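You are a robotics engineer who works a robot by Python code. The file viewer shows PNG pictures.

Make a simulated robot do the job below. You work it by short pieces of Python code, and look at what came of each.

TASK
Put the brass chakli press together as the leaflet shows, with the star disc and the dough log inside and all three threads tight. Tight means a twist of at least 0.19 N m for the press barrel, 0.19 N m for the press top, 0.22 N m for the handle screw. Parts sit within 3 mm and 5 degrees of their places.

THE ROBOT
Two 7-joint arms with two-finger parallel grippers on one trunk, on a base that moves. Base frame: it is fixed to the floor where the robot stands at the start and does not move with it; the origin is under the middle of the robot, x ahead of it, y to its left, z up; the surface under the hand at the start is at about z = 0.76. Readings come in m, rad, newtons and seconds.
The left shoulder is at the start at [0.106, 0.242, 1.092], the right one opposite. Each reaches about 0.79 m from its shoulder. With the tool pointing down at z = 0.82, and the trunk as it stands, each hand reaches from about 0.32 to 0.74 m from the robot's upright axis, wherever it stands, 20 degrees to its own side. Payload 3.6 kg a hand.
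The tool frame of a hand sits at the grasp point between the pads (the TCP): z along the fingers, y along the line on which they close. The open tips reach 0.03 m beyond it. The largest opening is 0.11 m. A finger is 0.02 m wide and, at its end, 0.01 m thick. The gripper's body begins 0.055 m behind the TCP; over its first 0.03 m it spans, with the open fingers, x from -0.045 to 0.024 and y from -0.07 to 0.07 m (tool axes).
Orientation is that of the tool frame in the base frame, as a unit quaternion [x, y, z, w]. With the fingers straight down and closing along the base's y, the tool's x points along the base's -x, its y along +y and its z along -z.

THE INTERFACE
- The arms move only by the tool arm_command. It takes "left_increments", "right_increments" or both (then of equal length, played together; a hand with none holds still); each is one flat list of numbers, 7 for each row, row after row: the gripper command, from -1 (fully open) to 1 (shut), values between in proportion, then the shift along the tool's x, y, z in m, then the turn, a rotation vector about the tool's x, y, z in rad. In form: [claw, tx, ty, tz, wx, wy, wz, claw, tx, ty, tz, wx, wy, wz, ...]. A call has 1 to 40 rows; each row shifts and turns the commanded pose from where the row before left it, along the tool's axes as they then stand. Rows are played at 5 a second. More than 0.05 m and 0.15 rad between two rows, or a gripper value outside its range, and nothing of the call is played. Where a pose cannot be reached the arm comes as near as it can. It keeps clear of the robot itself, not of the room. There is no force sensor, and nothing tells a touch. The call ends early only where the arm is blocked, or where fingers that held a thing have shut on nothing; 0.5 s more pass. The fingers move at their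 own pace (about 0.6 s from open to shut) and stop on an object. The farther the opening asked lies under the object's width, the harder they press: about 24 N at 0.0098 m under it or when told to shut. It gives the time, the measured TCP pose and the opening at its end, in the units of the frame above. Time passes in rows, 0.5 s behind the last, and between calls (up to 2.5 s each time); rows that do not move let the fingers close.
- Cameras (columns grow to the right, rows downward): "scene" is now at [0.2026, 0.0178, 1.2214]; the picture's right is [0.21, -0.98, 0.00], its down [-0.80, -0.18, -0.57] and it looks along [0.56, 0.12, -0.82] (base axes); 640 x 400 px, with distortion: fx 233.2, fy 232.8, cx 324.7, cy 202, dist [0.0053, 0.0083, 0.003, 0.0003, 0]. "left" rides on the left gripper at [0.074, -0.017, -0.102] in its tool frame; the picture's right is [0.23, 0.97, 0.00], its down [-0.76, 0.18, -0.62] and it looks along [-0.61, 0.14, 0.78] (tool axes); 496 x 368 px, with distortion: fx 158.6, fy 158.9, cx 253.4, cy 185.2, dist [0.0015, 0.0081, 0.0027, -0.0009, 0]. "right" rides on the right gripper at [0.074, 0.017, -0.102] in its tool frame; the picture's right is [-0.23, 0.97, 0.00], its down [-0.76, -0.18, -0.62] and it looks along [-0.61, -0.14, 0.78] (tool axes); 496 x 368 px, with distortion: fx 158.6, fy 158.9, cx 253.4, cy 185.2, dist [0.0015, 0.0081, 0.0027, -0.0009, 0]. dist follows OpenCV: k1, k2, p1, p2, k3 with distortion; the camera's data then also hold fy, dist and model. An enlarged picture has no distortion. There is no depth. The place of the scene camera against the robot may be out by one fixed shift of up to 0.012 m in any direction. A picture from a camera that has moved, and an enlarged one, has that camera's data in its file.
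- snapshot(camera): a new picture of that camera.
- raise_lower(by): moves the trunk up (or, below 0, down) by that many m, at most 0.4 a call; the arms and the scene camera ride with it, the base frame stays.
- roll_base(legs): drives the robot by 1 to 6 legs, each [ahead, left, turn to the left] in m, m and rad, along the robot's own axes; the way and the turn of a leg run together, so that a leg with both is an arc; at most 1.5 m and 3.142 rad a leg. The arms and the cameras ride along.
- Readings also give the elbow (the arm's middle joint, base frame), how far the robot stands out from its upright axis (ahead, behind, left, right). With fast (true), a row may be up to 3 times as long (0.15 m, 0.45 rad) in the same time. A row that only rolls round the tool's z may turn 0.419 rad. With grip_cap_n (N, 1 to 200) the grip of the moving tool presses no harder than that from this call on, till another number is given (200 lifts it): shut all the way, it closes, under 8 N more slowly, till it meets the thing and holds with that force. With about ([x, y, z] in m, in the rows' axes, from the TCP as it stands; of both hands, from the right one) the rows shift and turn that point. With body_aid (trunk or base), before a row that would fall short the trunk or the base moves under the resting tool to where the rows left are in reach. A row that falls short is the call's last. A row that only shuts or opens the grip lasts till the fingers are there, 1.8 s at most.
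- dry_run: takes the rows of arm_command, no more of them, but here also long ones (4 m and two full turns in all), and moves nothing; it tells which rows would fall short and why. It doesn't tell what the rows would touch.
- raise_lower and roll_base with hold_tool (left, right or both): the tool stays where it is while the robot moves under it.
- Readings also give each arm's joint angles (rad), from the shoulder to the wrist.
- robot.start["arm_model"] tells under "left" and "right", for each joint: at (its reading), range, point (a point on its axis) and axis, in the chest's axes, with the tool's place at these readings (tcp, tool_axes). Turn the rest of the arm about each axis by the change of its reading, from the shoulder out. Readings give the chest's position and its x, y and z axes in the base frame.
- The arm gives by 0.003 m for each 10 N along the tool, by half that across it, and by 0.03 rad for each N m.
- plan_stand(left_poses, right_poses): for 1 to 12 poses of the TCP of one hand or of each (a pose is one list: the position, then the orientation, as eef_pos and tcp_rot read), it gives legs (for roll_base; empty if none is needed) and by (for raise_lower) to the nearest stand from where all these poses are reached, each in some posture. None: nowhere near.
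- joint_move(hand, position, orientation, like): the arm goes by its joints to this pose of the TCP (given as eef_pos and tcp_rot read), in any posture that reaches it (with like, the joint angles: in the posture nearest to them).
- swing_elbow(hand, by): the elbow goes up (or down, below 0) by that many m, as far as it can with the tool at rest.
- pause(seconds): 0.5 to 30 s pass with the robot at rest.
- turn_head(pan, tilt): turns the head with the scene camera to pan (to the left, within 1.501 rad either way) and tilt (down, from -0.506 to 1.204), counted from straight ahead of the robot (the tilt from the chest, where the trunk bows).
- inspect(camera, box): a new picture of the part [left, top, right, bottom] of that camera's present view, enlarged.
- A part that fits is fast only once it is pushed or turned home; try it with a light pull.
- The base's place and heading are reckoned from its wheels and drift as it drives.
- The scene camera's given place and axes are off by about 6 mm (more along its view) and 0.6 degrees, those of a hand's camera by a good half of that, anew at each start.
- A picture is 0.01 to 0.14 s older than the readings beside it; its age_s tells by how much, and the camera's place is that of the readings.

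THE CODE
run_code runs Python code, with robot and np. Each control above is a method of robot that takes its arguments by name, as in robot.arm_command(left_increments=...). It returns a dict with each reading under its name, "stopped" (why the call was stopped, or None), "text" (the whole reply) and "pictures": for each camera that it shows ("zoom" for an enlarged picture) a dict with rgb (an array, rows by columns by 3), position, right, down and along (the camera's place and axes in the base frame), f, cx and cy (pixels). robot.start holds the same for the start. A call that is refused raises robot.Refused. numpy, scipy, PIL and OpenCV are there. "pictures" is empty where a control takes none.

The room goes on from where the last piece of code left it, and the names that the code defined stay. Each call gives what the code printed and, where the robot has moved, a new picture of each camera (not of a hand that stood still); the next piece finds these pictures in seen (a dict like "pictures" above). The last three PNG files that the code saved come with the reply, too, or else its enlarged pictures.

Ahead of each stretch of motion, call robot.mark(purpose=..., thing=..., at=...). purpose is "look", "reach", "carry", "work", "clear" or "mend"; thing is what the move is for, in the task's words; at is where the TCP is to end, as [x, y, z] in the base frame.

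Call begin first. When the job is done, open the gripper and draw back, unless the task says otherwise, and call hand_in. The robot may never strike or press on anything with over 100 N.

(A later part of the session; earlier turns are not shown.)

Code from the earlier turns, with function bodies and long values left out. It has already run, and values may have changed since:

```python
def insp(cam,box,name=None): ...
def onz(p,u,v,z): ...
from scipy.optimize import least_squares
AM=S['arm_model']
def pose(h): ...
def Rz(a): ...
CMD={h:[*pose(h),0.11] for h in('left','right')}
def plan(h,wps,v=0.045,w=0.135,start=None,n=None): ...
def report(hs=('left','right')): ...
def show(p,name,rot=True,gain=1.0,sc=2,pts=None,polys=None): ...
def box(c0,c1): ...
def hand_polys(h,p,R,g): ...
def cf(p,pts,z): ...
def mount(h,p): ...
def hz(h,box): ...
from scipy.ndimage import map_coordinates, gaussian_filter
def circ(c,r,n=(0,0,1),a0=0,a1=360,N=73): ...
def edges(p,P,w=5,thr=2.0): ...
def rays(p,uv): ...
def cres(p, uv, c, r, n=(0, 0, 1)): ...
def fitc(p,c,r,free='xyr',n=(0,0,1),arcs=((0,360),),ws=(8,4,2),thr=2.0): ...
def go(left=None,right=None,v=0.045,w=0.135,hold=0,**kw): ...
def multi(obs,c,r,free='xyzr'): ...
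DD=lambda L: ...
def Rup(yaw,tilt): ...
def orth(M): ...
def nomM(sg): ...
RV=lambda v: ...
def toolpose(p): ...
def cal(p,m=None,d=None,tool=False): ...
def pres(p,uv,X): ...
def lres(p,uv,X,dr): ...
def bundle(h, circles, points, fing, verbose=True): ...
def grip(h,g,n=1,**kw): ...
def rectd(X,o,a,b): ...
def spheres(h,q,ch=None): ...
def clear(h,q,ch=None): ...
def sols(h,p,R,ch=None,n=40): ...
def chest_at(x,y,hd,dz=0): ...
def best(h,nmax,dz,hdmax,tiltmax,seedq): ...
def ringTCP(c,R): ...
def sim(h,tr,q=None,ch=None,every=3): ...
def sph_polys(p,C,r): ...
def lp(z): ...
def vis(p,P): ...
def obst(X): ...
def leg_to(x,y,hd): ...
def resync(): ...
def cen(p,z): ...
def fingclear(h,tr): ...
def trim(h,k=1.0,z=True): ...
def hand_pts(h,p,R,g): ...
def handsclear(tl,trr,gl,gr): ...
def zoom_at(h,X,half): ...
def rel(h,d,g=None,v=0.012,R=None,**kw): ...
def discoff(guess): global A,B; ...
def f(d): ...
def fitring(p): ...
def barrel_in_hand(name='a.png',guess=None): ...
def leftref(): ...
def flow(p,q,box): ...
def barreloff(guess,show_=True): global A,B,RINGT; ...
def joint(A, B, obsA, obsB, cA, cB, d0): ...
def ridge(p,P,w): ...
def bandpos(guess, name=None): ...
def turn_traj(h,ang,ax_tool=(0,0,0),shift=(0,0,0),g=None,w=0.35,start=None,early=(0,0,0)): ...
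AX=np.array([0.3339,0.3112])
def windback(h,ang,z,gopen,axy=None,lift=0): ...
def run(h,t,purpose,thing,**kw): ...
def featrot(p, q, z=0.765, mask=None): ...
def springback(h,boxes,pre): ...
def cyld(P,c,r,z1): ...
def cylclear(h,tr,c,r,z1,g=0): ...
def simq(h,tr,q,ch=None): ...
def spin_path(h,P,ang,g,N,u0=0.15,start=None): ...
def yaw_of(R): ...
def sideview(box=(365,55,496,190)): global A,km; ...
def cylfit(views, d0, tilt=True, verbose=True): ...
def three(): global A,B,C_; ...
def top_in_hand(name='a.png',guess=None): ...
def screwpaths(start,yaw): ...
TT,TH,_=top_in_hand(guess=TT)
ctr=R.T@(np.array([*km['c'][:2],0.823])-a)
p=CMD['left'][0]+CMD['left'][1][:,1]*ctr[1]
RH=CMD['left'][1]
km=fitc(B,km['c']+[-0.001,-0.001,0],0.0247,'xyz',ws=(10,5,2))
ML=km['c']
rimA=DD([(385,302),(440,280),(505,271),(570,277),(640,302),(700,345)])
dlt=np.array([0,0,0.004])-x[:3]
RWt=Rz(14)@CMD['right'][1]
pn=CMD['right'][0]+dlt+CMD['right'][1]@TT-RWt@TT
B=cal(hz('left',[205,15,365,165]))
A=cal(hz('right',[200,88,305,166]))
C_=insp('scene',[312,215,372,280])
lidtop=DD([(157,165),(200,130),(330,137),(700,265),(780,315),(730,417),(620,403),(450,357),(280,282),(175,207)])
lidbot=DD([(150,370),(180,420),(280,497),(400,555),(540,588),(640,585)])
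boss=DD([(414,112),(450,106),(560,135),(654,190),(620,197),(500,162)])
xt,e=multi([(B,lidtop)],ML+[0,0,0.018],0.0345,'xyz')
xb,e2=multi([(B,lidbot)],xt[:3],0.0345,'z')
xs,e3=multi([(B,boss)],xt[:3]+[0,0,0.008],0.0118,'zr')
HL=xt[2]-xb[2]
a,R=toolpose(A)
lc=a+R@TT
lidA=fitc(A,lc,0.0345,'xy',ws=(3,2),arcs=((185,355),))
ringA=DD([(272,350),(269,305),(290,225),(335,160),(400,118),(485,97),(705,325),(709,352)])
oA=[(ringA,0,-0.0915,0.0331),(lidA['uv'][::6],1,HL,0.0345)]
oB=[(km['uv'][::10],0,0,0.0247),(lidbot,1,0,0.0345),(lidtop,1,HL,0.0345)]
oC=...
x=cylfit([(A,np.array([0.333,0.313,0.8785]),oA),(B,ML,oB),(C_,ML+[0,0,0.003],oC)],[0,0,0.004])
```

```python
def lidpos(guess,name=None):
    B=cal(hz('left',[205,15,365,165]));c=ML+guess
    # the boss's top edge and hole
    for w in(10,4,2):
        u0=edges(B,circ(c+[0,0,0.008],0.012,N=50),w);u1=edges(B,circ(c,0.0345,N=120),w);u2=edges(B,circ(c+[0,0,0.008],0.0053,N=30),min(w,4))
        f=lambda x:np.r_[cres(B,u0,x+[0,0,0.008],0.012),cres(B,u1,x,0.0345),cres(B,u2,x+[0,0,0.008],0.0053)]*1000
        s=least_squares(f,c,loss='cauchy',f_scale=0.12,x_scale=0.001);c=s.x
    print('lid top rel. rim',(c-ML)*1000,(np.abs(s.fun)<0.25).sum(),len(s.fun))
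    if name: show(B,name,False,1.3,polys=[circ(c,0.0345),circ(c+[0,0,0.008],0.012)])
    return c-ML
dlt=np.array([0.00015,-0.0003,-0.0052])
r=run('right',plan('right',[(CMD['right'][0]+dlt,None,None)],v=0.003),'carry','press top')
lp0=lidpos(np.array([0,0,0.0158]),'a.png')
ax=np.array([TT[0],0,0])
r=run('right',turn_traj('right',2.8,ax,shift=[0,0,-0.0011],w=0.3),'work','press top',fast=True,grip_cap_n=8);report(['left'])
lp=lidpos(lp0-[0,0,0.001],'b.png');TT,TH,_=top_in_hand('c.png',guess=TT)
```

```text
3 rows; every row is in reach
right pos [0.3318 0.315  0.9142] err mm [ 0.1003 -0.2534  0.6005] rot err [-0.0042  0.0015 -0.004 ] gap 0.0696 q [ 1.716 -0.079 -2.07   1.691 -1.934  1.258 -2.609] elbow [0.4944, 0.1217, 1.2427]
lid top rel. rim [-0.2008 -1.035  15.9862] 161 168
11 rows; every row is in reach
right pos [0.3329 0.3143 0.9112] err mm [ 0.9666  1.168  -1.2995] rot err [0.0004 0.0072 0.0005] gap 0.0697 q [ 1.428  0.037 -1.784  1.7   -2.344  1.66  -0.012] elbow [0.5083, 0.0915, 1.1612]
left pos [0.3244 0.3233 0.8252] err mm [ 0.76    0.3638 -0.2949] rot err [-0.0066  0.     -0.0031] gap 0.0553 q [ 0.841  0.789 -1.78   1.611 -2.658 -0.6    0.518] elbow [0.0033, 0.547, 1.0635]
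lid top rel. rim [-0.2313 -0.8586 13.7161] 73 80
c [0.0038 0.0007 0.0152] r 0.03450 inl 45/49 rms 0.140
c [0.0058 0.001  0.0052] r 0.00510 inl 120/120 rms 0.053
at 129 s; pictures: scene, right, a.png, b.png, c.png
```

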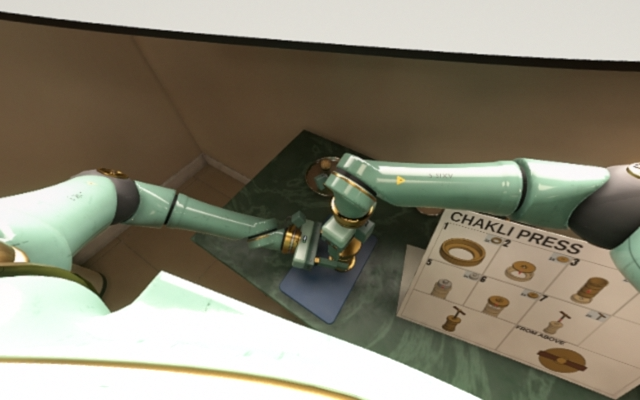

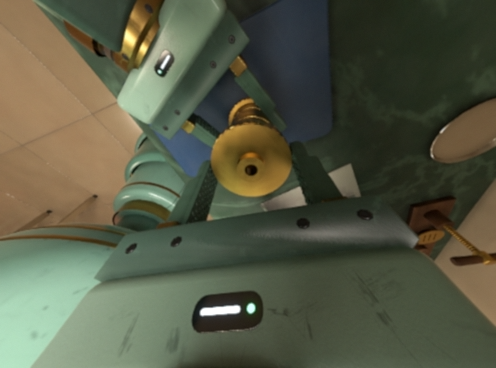

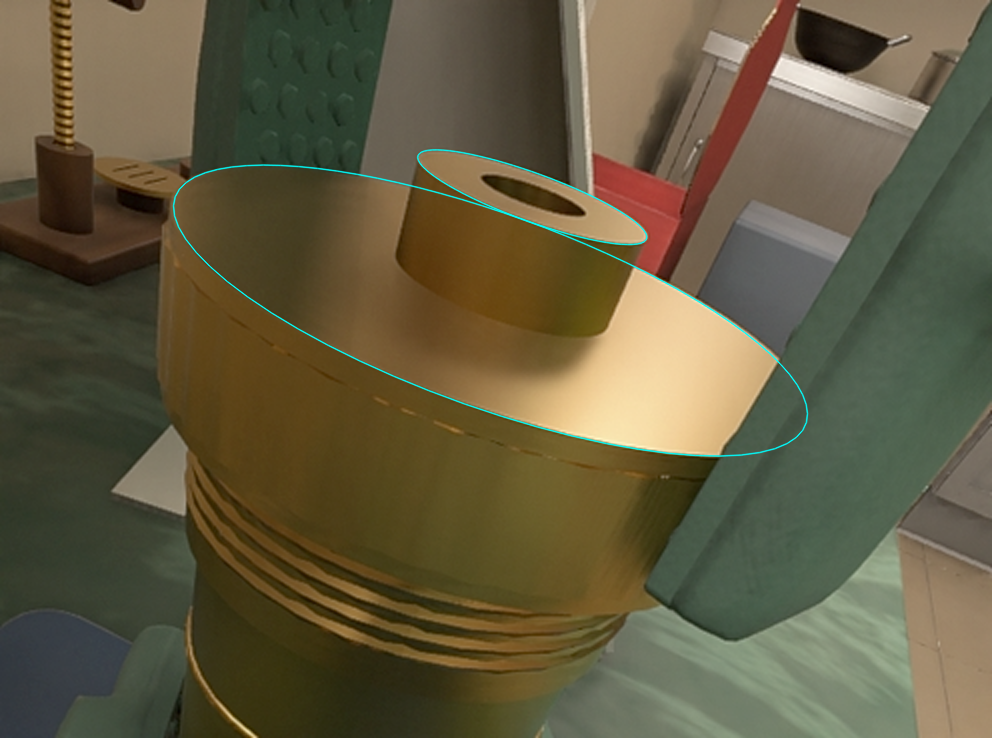

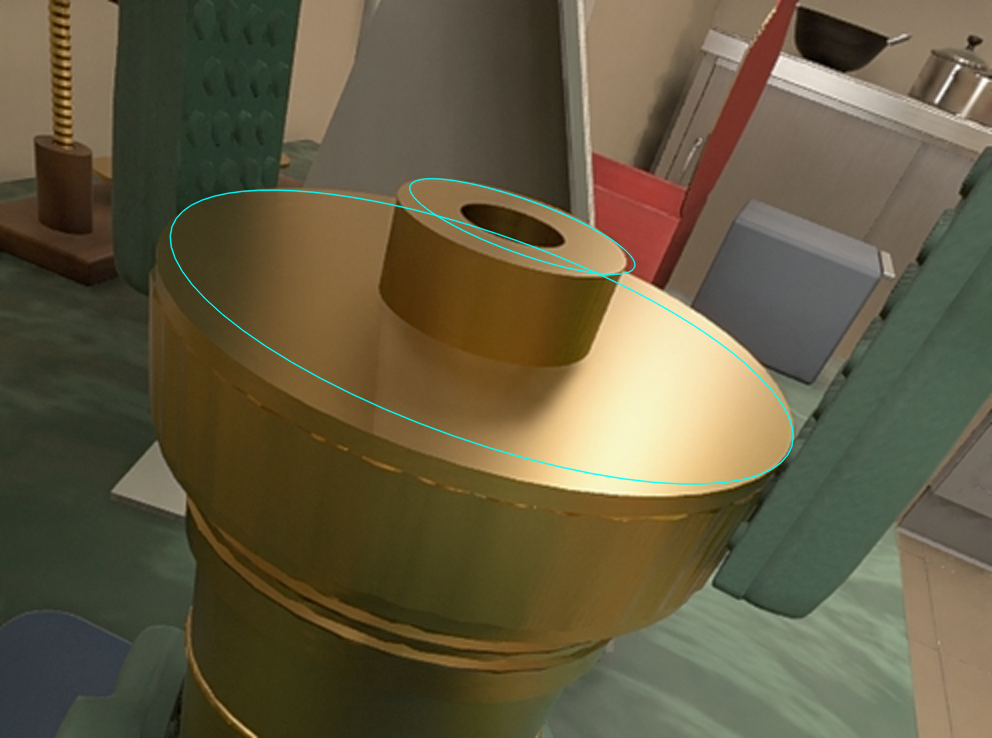

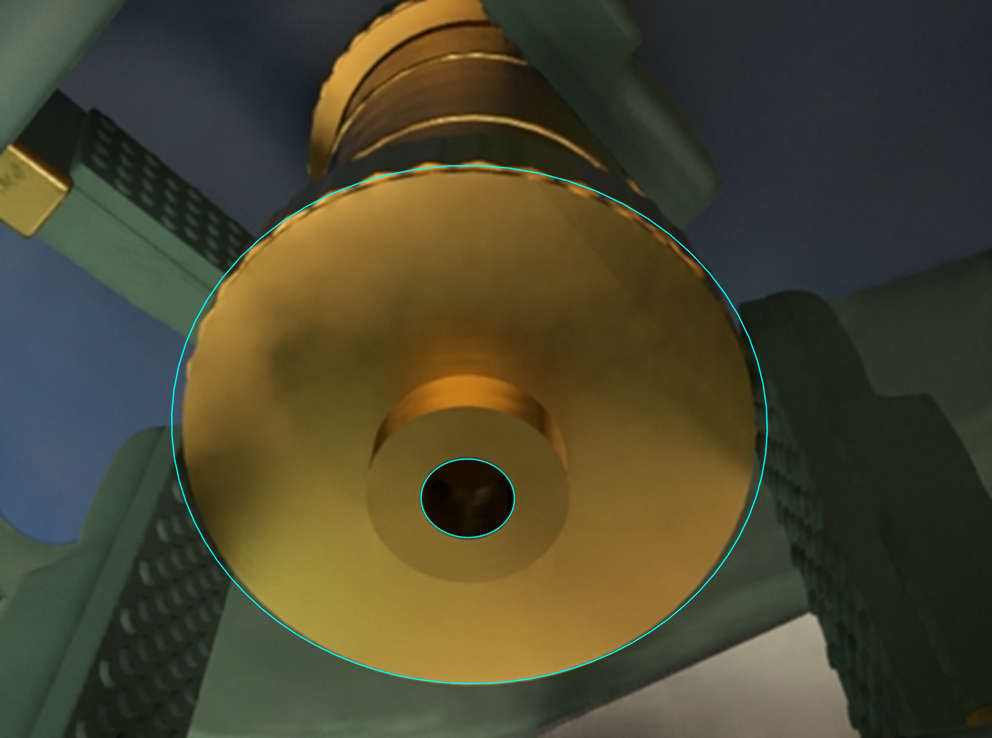

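```python
def lidpos(guess,name=None,zs=np.arange(-0.003,0.0031,0.001)):
    B=cal(hz('left',[205,15,365,165]));best_=None
    for dz in zs:
        x=np.r_[ML+guess[:3]+[0,0,dz],0,0];nrm=lambda x:np.array([x[3],x[4],1])/np.linalg.norm([x[3],x[4],1])
        for w in(7,4,2):
            n=nrm(x);c=x[:3];u0=edges(B,circ(c+n*0.008,0.012,n,N=50),w);u1=edges(B,circ(c,0.0345,n,N=120),w);u2=edges(B,circ(c+n*0.008,0.0053,n,N=30),min(w,4))
            f=lambda x:np.r_[cres(B,u0,x[:3]+nrm(x)*0.008,0.012,nrm(x)),cres(B,u1,x[:3],0.0345,nrm(x)),cres(B,u2,x[:3]+nrm(x)*0.008,0.0053,nrm(x))]*1000
            s=least_squares(f,x,loss='cauchy',f_scale=0.3 if w>5 else 0.12,x_scale=[0.001]*3+[0.02]*2);x=s.x
        sc_=(np.abs(s.fun)<0.2).sum()
        if best_ is None or sc_>best_[0]: best_=(sc_,x)
    x=best_[1];print('lid top rel. rim',(x[:3]-ML)*1000,'lean',np.degrees(x[3:]),best_[0])
    if name: show(B,name,False,1.3,polys=[circ(x[:3],0.0345,nrm(x)),circ(x[:3]+nrm(x)*0.008,0.012,nrm(x))])
    return x[:3]-ML
def hole_in_hand(z=0.0114,name=None):
    p=hz('right',[185,100,325,204]);c=cal(p,tool=True);g=gaussian_filter(p['rgb'].astype(float).sum(2),9)[200:300,195:275];v,u=np.unravel_index(g.argmin(),g.shape)
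    h_=fitc(c,onz(c,u+195,v+200,z),0.0053,'xy',ws=(10,5,2));print('hole',h_['txt'])
    if name: show(c,name,False,1.1,polys=[circ(h_['c'],0.0053)])
    return h_['c']
lp=lidpos(np.array([-0.0005,0.0005,0.013]),'b.png');hh=hole_in_hand(name='a.png')
```

```text
lid top rel. rim [-0.4998  0.846  13.7664] lean [-0.3096  2.8025] 182
hole c [0.0019 0.     0.0114] r 0.00530 inl 120/120 rms 0.123
at 129 s; pictures: b.png, a.png
```

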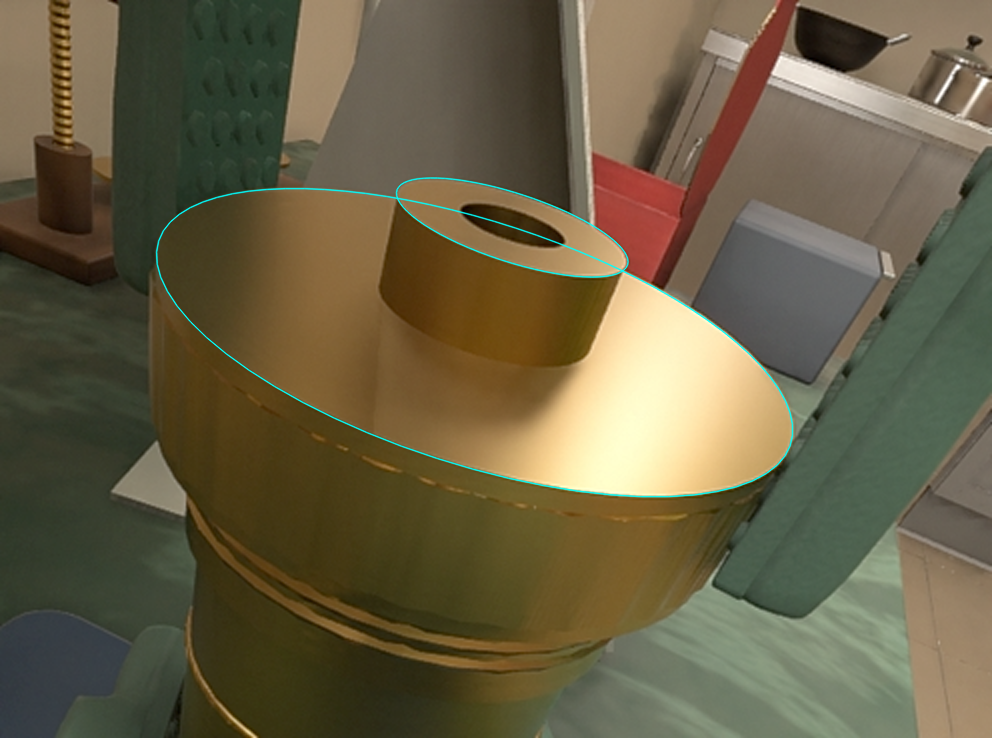

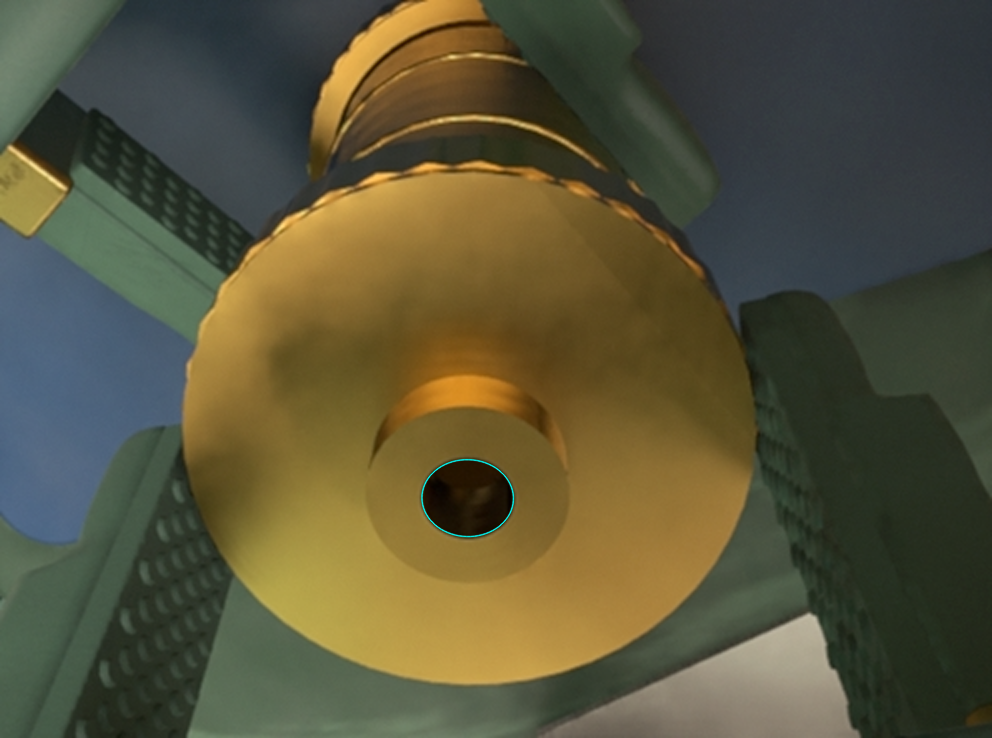

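```python
robot.mark(purpose="mend",thing="press top",at=list(CMD['right'][0]))
r=grip('right',0.08)
lp=lidpos(np.array([-0.0003,0.0003,0.0137]),'b.png');hh=hole_in_hand(name='a.png')
```

```text
right pos [0.3333 0.3128 0.9119] err mm [ 1.3666 -0.332  -0.5995] rot err [0.0004 0.0072 0.0005] gap 0.0799 q [ 1.428  0.038 -1.784  1.7   -2.342  1.658 -0.014] elbow [0.509, 0.0878, 1.1599]
lid top rel. rim [-0.4425  0.6626 10.6985] lean [ 0.1977 -0.0355] 181
hole c [0.0042 0.0004 0.0114] r 0.00530 inl 120/120 rms 0.136
at 130 s; pictures: scene, right, b.png, a.png
```

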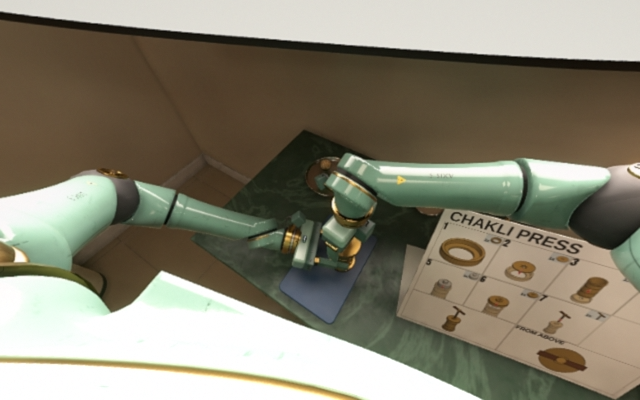

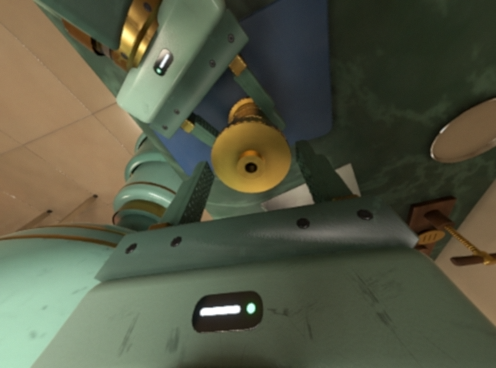

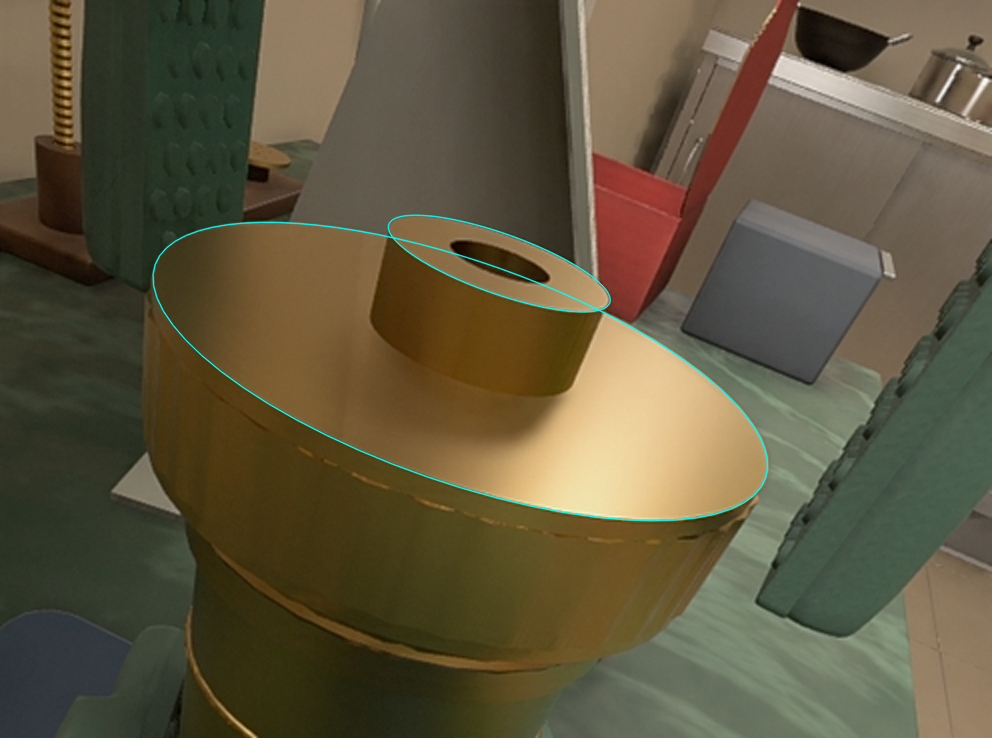

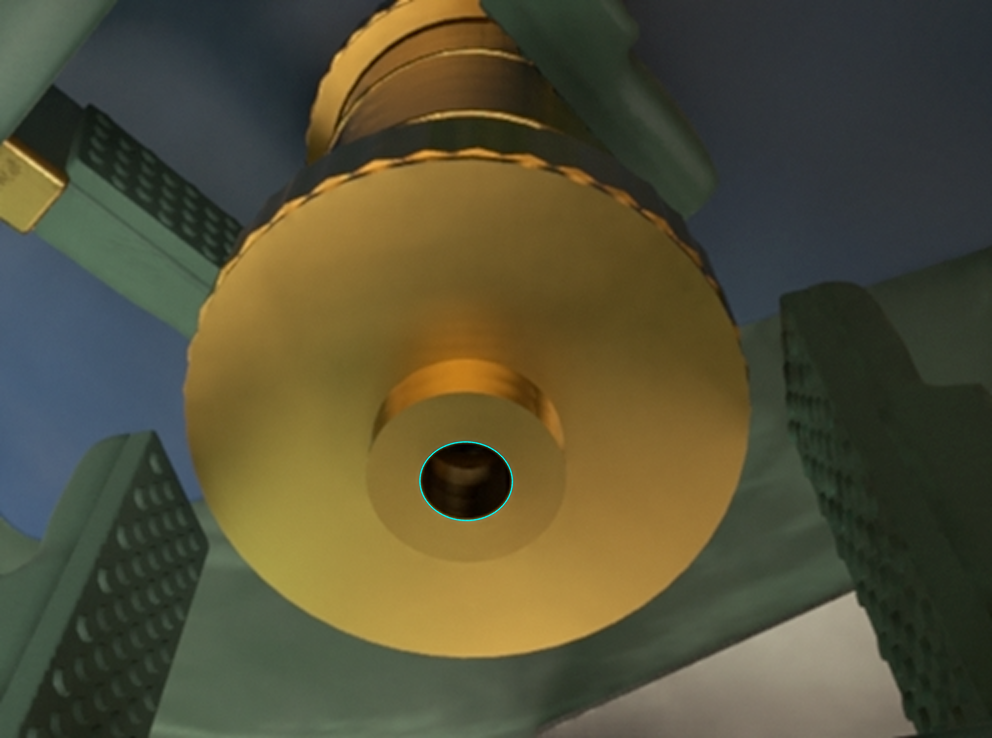

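```python
report(); print(CMD, AX)
lp=lidpos(np.array([-0.00044,0.00066,0.0107]),'a.png')
p=insp('scene',[292,185,392,285]);show(p,'b.png',False,1.2,sc=1)
p=hz('right',[0,0,496,368]);show(p,'c.png',False,1.2,sc=1);print(p['rgb'].shape)
```

```text
left pos [0.324  0.3228 0.8255] err mm [ 0.36   -0.1362  0.0051] rot err [-0.0066  0.     -0.0031] gap 0.0553 q [ 0.841  0.789 -1.778  1.611 -2.658 -0.6    0.518] elbow [0.0033, 0.547, 1.0635]
right pos [0.3333 0.3128 0.9119] err mm [ 1.3666 -0.332  -0.5995] rot err [0.0004 0.0072 0.0005] gap 0.0799 q [ 1.428  0.038 -1.784  1.7   -2.342  1.658 -0.014] elbow [0.509, 0.0878, 1.1599]
{'left': [array([0.3236, 0.3229, 0.8255]), array([[ 0.1481, -0.7019,  0.6967],
       [-0.1459, -0.7123, -0.6865],
       [ 0.9781,  0.    , -0.2079]]), 0.0], 'right': [array([0.3319, 0.3131, 0.9125]), array([[-0.2769,  0.9609,  0.    ],
       [ 0.9609,  0.2769,  0.    ],
       [ 0.    ,  0.    , -1.    ]]), 0.08]} [0.3339 0.3112]
lid top rel. rim [-0.4467  0.6637 10.6991] lean [ 0.2006 -0.0373] 181
(369, 496, 3)
at 130 s; pictures: a.png, b.png, c.png
```

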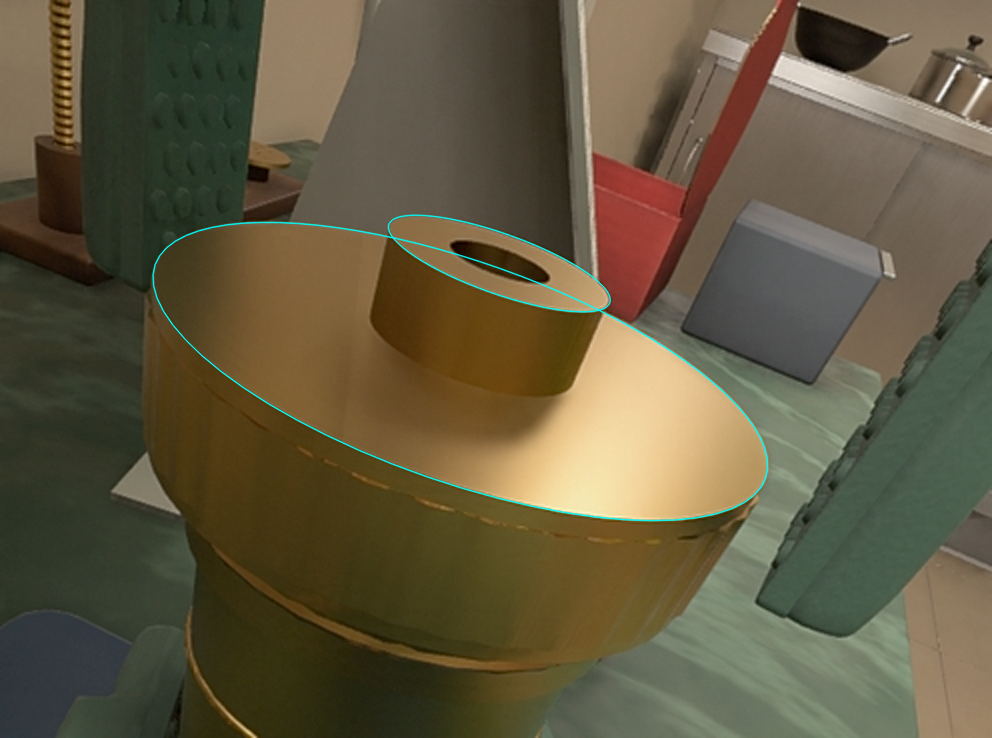

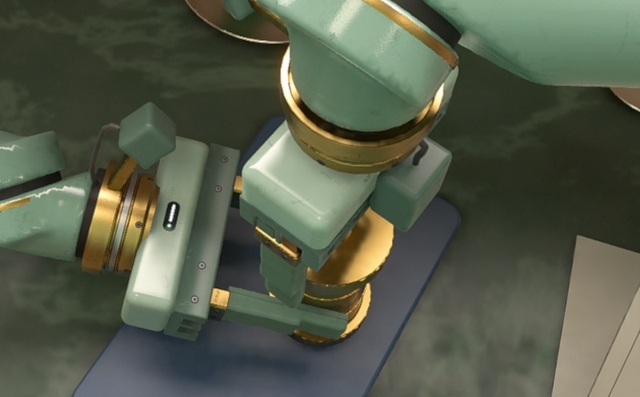

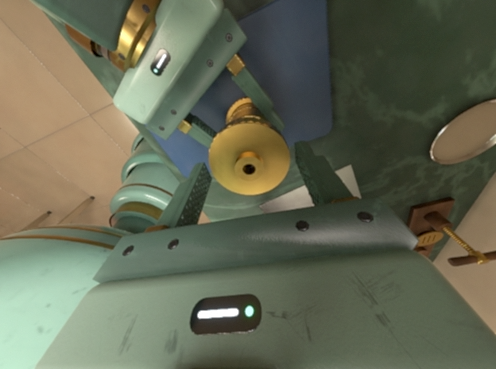

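```python
o,h_,p=top_in_hand('a.png',np.array([0.002,0,0.022]))
a,R=pose('right');print(a+R@o,a+R@h_)
```

```text
c [0.0035 0.0002 0.0212] r 0.03450 inl 75/77 rms 0.116
c [0.0044 0.0004 0.0112] r 0.00514 inl 120/120 rms 0.023
[0.3324 0.3162 0.8907] [0.3324 0.3171 0.9007]
at 130 s; pictures: a.png
```

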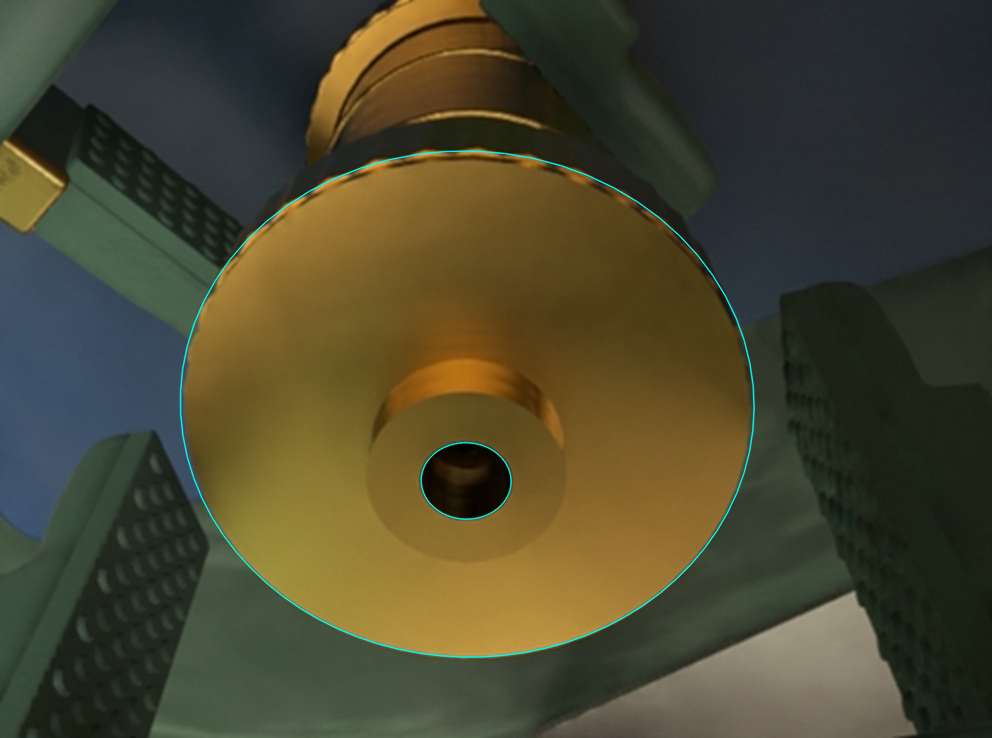

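```python
print(AM['right']['range'][6])
AX=np.array([0.3320,0.3150])
t=windback('right',2.78,0.909,0.08)[1:-2]
r=run('right',t,'reach','press top',fast=True)
o,h_,p=top_in_hand('a.png',np.array([0.000,0,0.019]))
a,R=pose('right');print(a+R@o,a+R@h_,yaw_of(R))
lp=lidpos(lp,'b.png')
```

```text
[-3.00197, 3.00197]
8 rows; every row is in reach
right pos [0.332  0.3145 0.9093] err mm [ 0.  -0.5  0.3] rot err [0.0002 0.0057 0.0033] gap 0.0799 q [ 1.705 -0.079 -2.08   1.688 -1.936  1.239 -2.592] elbow [0.4969, 0.12, 1.241]
c [ 0.0008 -0.0003  0.0184] r 0.03450 inl 56/58 rms 0.073
c [0.0019 0.0003 0.0084] r 0.00514 inl 120/120 rms 0.016
[0.3322 0.3137 0.8909] [0.3316 0.3127 0.9009] 85.54189292699837
lid top rel. rim [-0.5716  0.7965 10.6369] lean [ 0.1943 -0.0018] 177
at 132 s; pictures: scene, right, a.png, b.png
```

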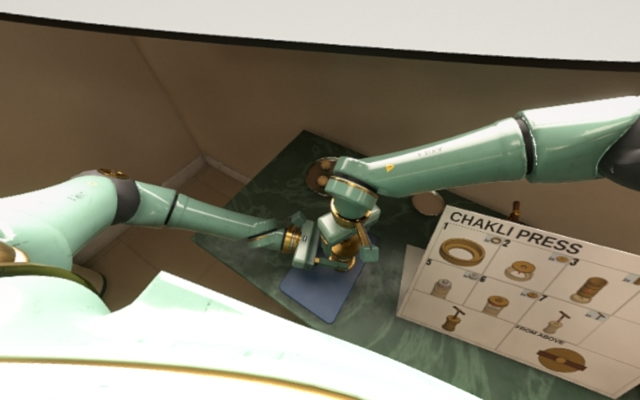

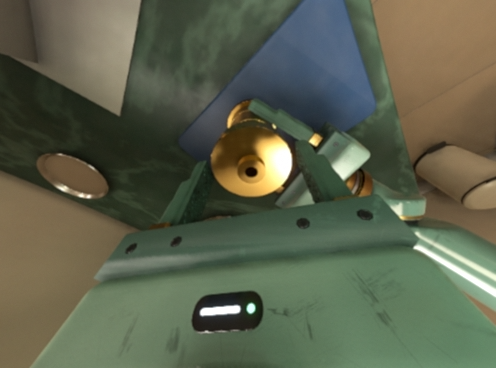

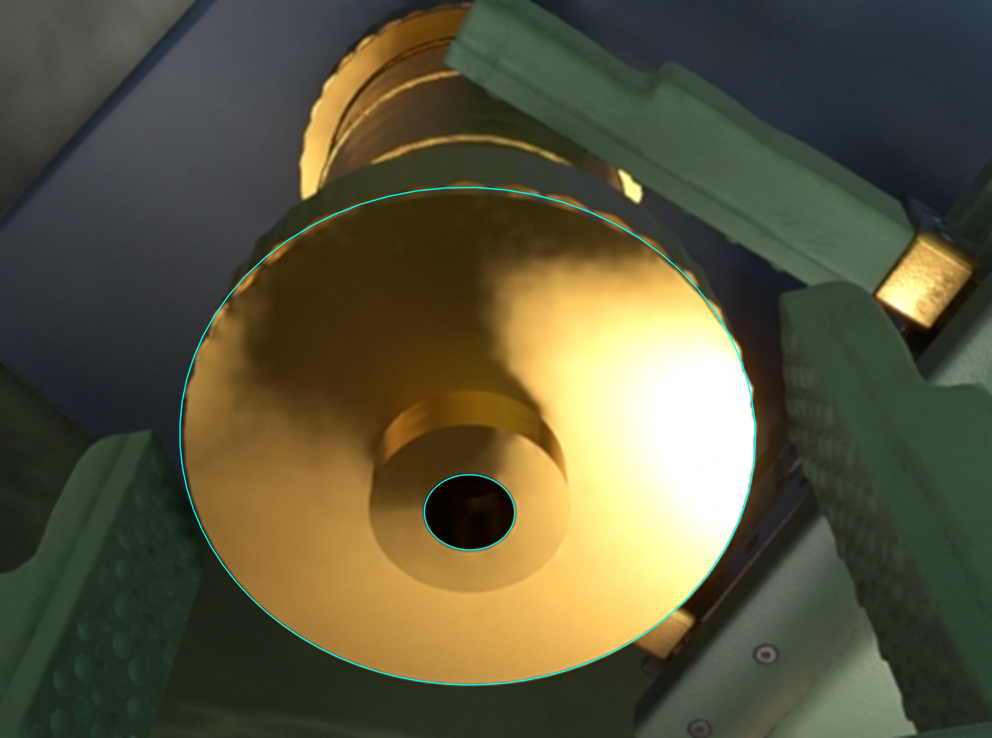

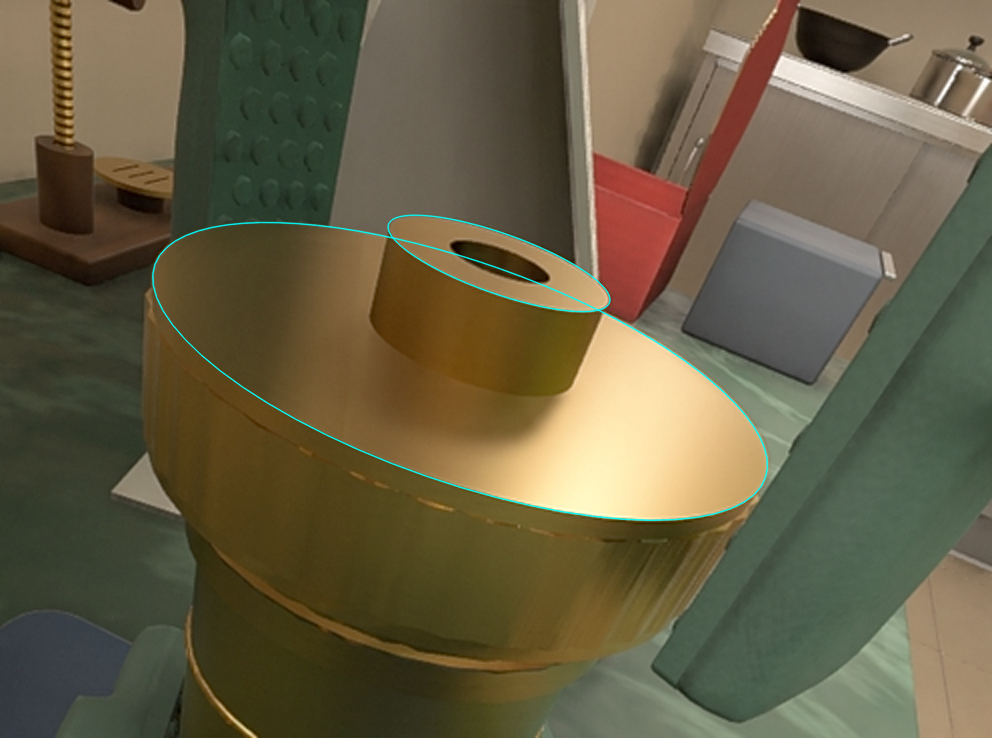

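```python
robot.mark(purpose='work',thing='press top',at=[0.332,0.315,0.906])
r=grip('right',0.0,grip_cap_n=8)
lp=lidpos(lp)
t=turn_traj('right',5.6,shift=(-0.0003,0,-0.0022),early=(0,0,-0.0008))
r=run('right',t,'work','press top',fast=True)
lp=lidpos(lp-[0,0,0.001],'b.png')
o,h_,p=top_in_hand('a.png',np.array([0.000,0,0.018]))
```

```text
right pos [0.3322 0.3149 0.9092] err mm [ 0.2 -0.1  0.2] rot err [-0.001   0.0099  0.0004] gap 0.0702 q [ 1.705 -0.079 -2.079  1.684 -1.934  1.241 -2.59 ] elbow [0.4976, 0.1216, 1.2392]
lid top rel. rim [-0.396   0.5888 10.6375] lean [ 0.2172 -0.0837] 161
17 rows; every row is in reach
right pos [0.3327 0.3144 0.9061] err mm [ 1.  -0.6  0.1] rot err [ 0.0009  0.0018 -0.0051] gap 0.0702 q [ 1.239  0.052 -1.609  1.681 -2.611  1.895  2.632] elbow [0.4965, 0.0783, 1.1128]
lid top rel. rim [-0.3908  0.7887  8.4776] lean [ 0.2445 -0.0192] 179
c [0.0016 0.0002 0.018 ] r 0.03450 inl 71/72 rms 0.111
c [0.0025 0.0006 0.008 ] r 0.00510 inl 120/120 rms 0.022
at 136 s; pictures: scene, right, b.png, a.png
```

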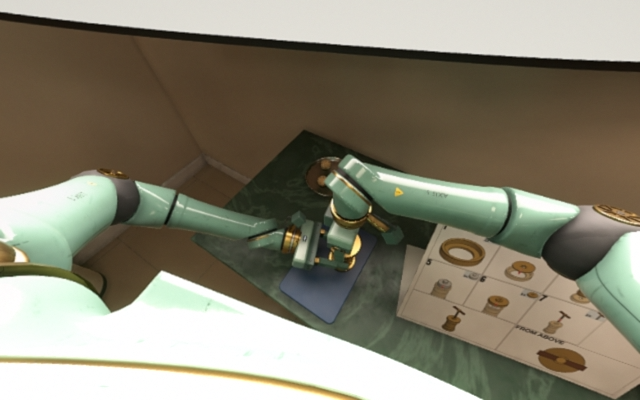

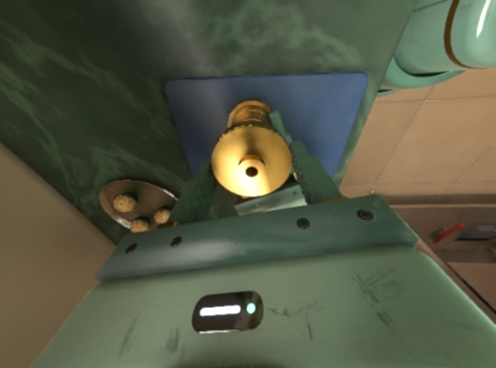

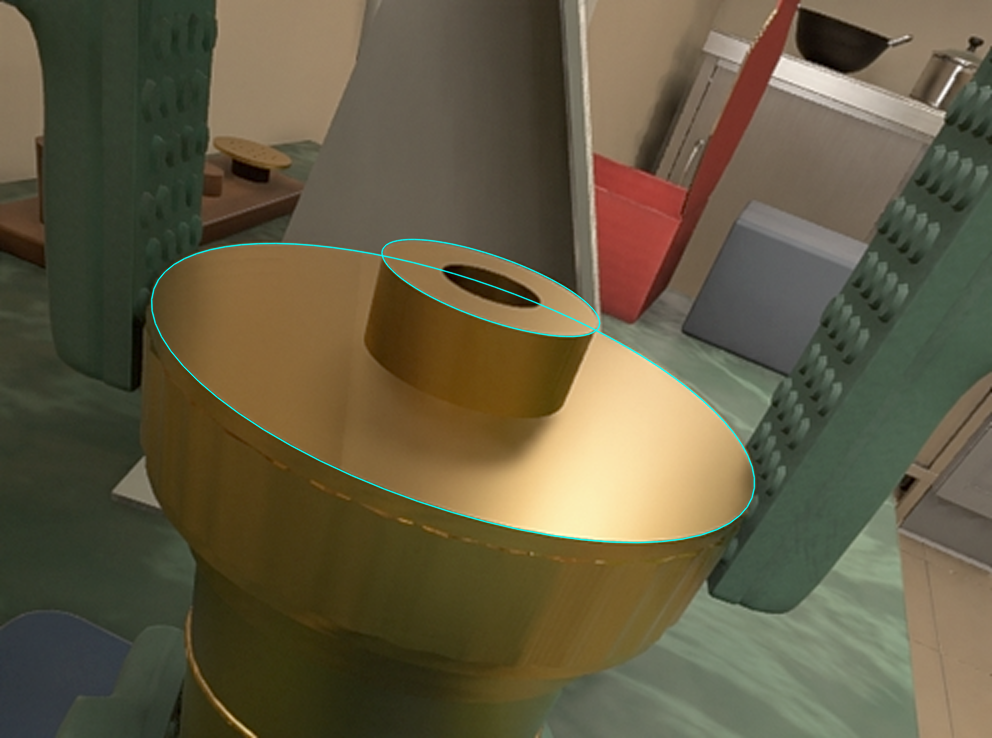

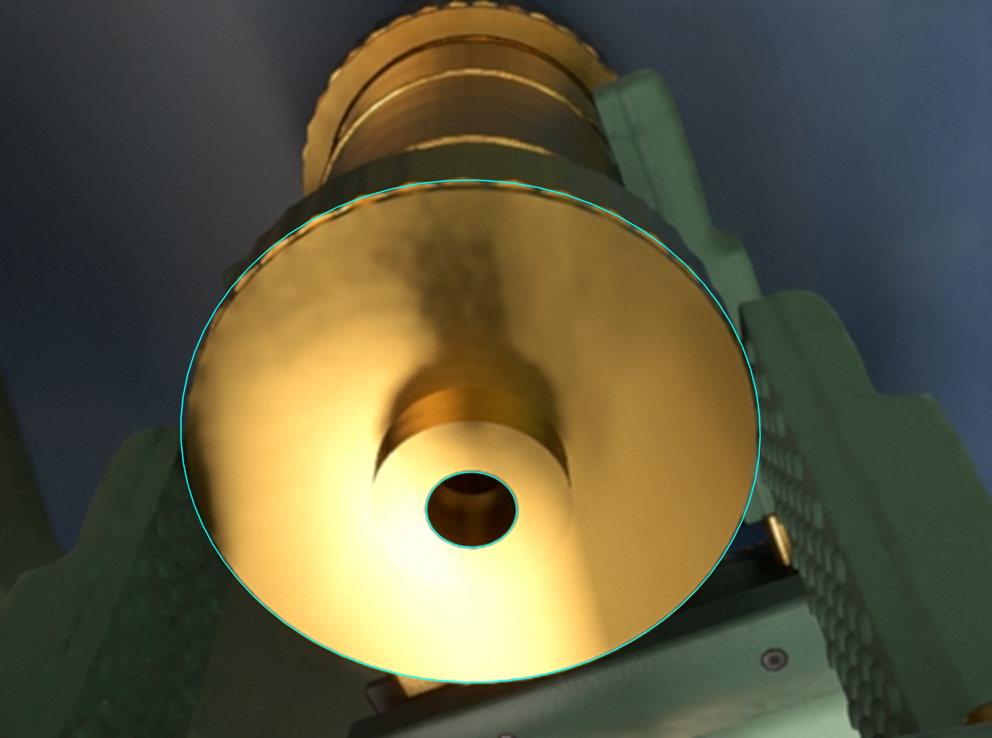

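```python
t=windback('right',5.6,0.9064,0.08)
r=run('right',t,'work','press top',fast=True)
t=turn_traj('right',5.6,shift=(-0.0003,0,-0.0022),early=(0,0,-0.0002))
r=run('right',t,'work','press top',fast=True)
lp=lidpos(lp-[0,0,0.002],'b.png')
report(['left'])
```

```text
18 rows; every row is in reach
right pos [0.3327 0.3148 0.9062] err mm [ 0.7 -0.2 -0.2] rot err [-0.0027  0.0029  0.0033] gap 0.0694 q [ 1.806 -0.15  -2.192  1.677 -1.768  1.08  -2.548] elbow [0.4803, 0.1349, 1.2696]
17 rows; every row is in reach
right pos [0.334  0.3147 0.9053] err mm [ 2.3 -0.3  1.3] rot err [-0.0008  0.0027  0.0038] gap 0.0694 q [ 1.255  0.051 -1.628  1.681 -2.587  1.869  2.646] elbow [0.5002, 0.0743, 1.117]
lid top rel. rim [-0.0241  1.1259  6.8706] lean [0.4227 0.0267] 181
left pos [0.3242 0.3224 0.8255] err mm [ 0.56   -0.5362  0.0051] rot err [-0.0077  0.0005 -0.0016] gap 0.0549 q [ 0.84   0.787 -1.778  1.611 -2.658 -0.6    0.518] elbow [-0.0015, 0.545, 1.0643]
at 145 s; pictures: scene, b.png
```

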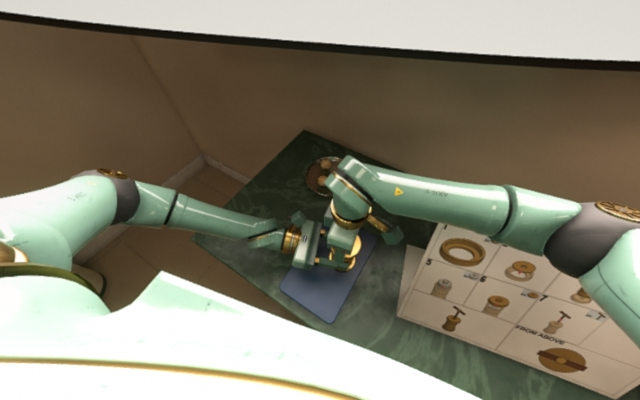

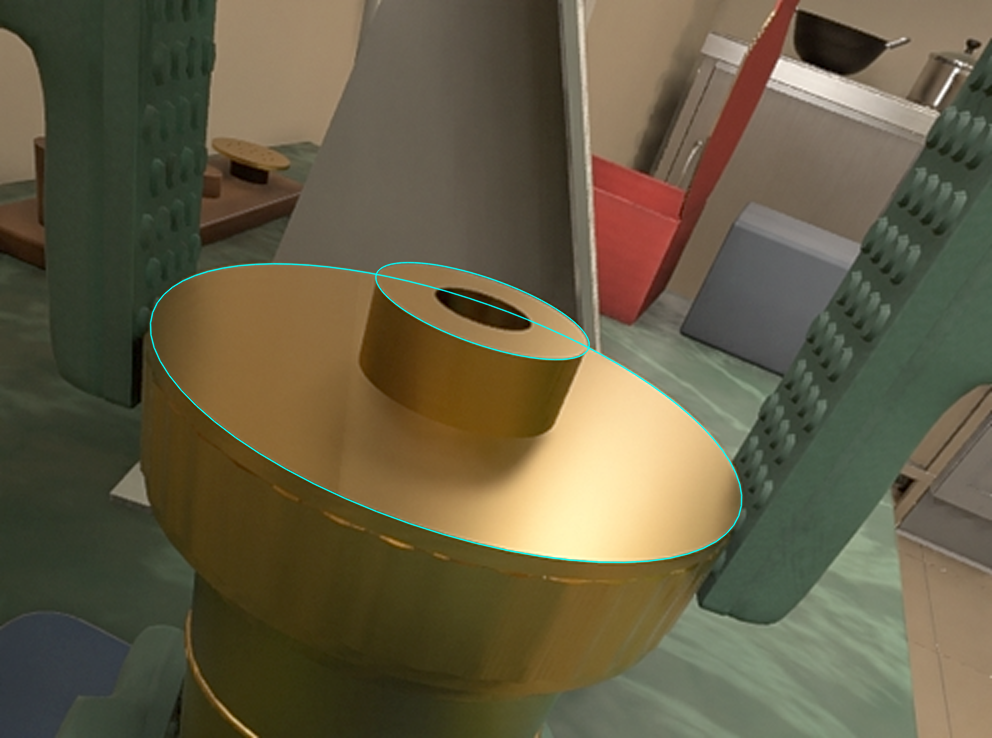

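```python
def holepx():
    B=hz('left',[205,15,365,165]);g=B['rgb'].astype(float).sum(2);sub=g[120:200,200:285]
    from scipy import ndimage as ndi
    m=sub<0.62*np.percentile(sub,85);L,n=ndi.label(m);best=None
    for i in range(1,n+1):
        v,u=np.nonzero(L==i)
        if 300<len(v)<900 and v.min()>0 and u.min()>0 and v.max()<79 and u.max()<84: best=(u.mean()+200,v.mean()+120,len(v))
    print('hole px',best);return B
B2=holepx()
t=windback('right',5.6,0.9045,0.08)
r=run('right',t,'work','press top',fast=True)
B2b=holepx()
t=turn_traj('right',5.6,shift=(-0.0003,0,-0.002),early=(0,0,-0.0002))
r=run('right',t,'work','press top',fast=True)
lp=lidpos(lp-[0,0,0.002],'b.png')
B3=holepx()
report(['left'])
```

```text
hole px (np.float64(240.87542662116041), np.float64(154.07167235494882), 586)
18 rows; every row is in reach
right pos [0.3342 0.3144 0.9051] err mm [ 2.2 -0.6  0.6] rot err [-0.0011  0.0071  0.0061] gap 0.0689 q [ 1.808 -0.148 -2.197  1.681 -1.763  1.066 -2.548] elbow [0.4795, 0.1351, 1.2706]
hole px (np.float64(241.13879598662209), np.float64(154.40802675585286), 598)
17 rows; every row is in reach
right pos [0.334  0.3132 0.9029] err mm [ 2.3 -1.8  0.6] rot err [-0.0089  0.0047  0.0101] gap 0.0693 q [ 1.26   0.051 -1.637  1.676 -2.571  1.861  2.641] elbow [0.4991, 0.0787, 1.1189]
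lid top rel. rim [-3.0161  3.5262  5.434 ] lean [0.2235 0.3364] 180
hole px (np.float64(237.40723981900453), np.float64(170.18099547511312), 663)
left pos [0.3236 0.3228 0.8273] err mm [-0.04   -0.1362  1.8051] rot err [-0.0078 -0.0005 -0.0125] gap 0.0556 q [ 0.848  0.787 -1.789  1.602 -2.662 -0.614  0.532] elbow [-0.0002, 0.5481, 1.0658]
at 154 s; pictures: scene, b.png
```

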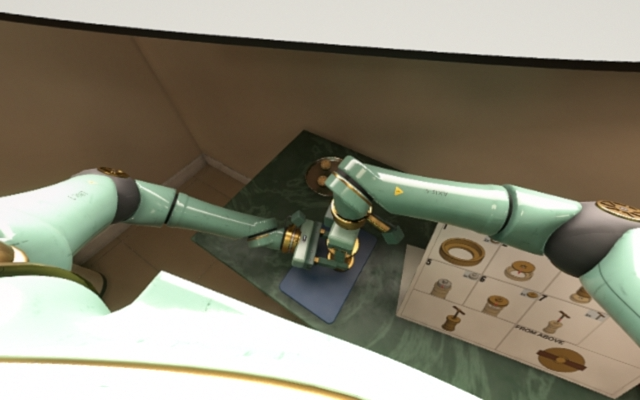

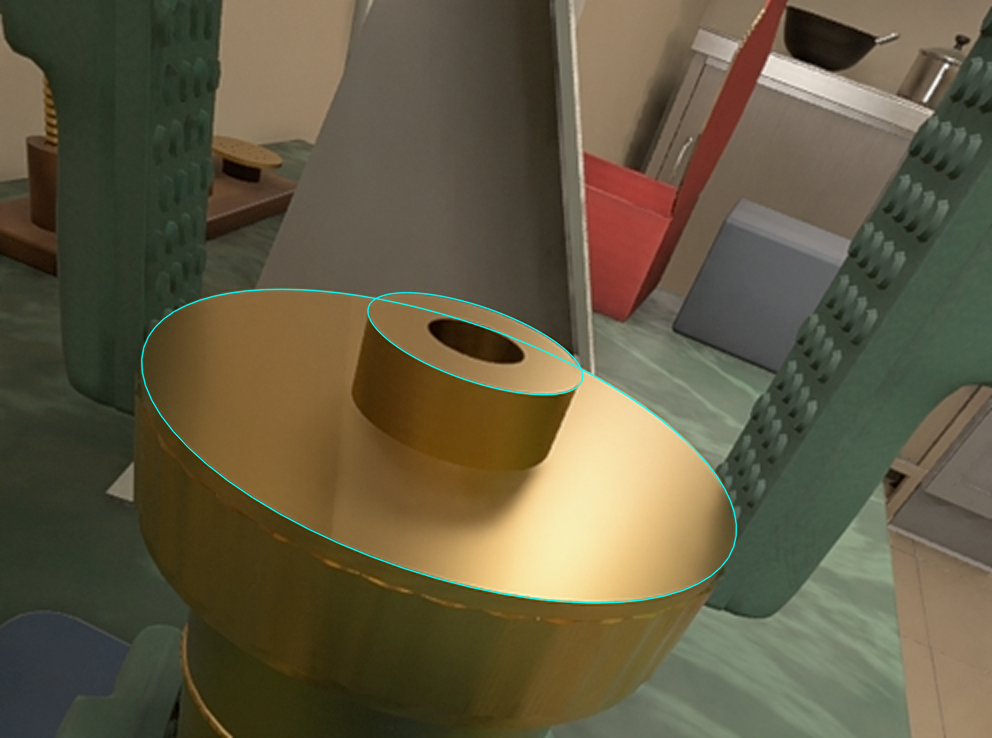

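```python
o,h_,p=top_in_hand('a.png',np.array([0.004,0,0.018]))
a,R=pose('right');print(a+R@o,yaw_of(R))
p=insp('scene',[312,215,372,280]);show(p,'b.png',False,1.3,sc=2)
p=hz('left',[130,60,370,260]);show(p,'c.png',False,1.4,sc=2)
```

```text
c [0.0023 0.0012 0.0133] r 0.03450 inl 41/48 rms 0.141
c [0.0017 0.0017 0.0033] r 0.00483 inl 120/120 rms 0.024
[0.3343 0.3105 0.8896] 125.0767187084765
at 154 s; pictures: a.png, b.png, c.png
```

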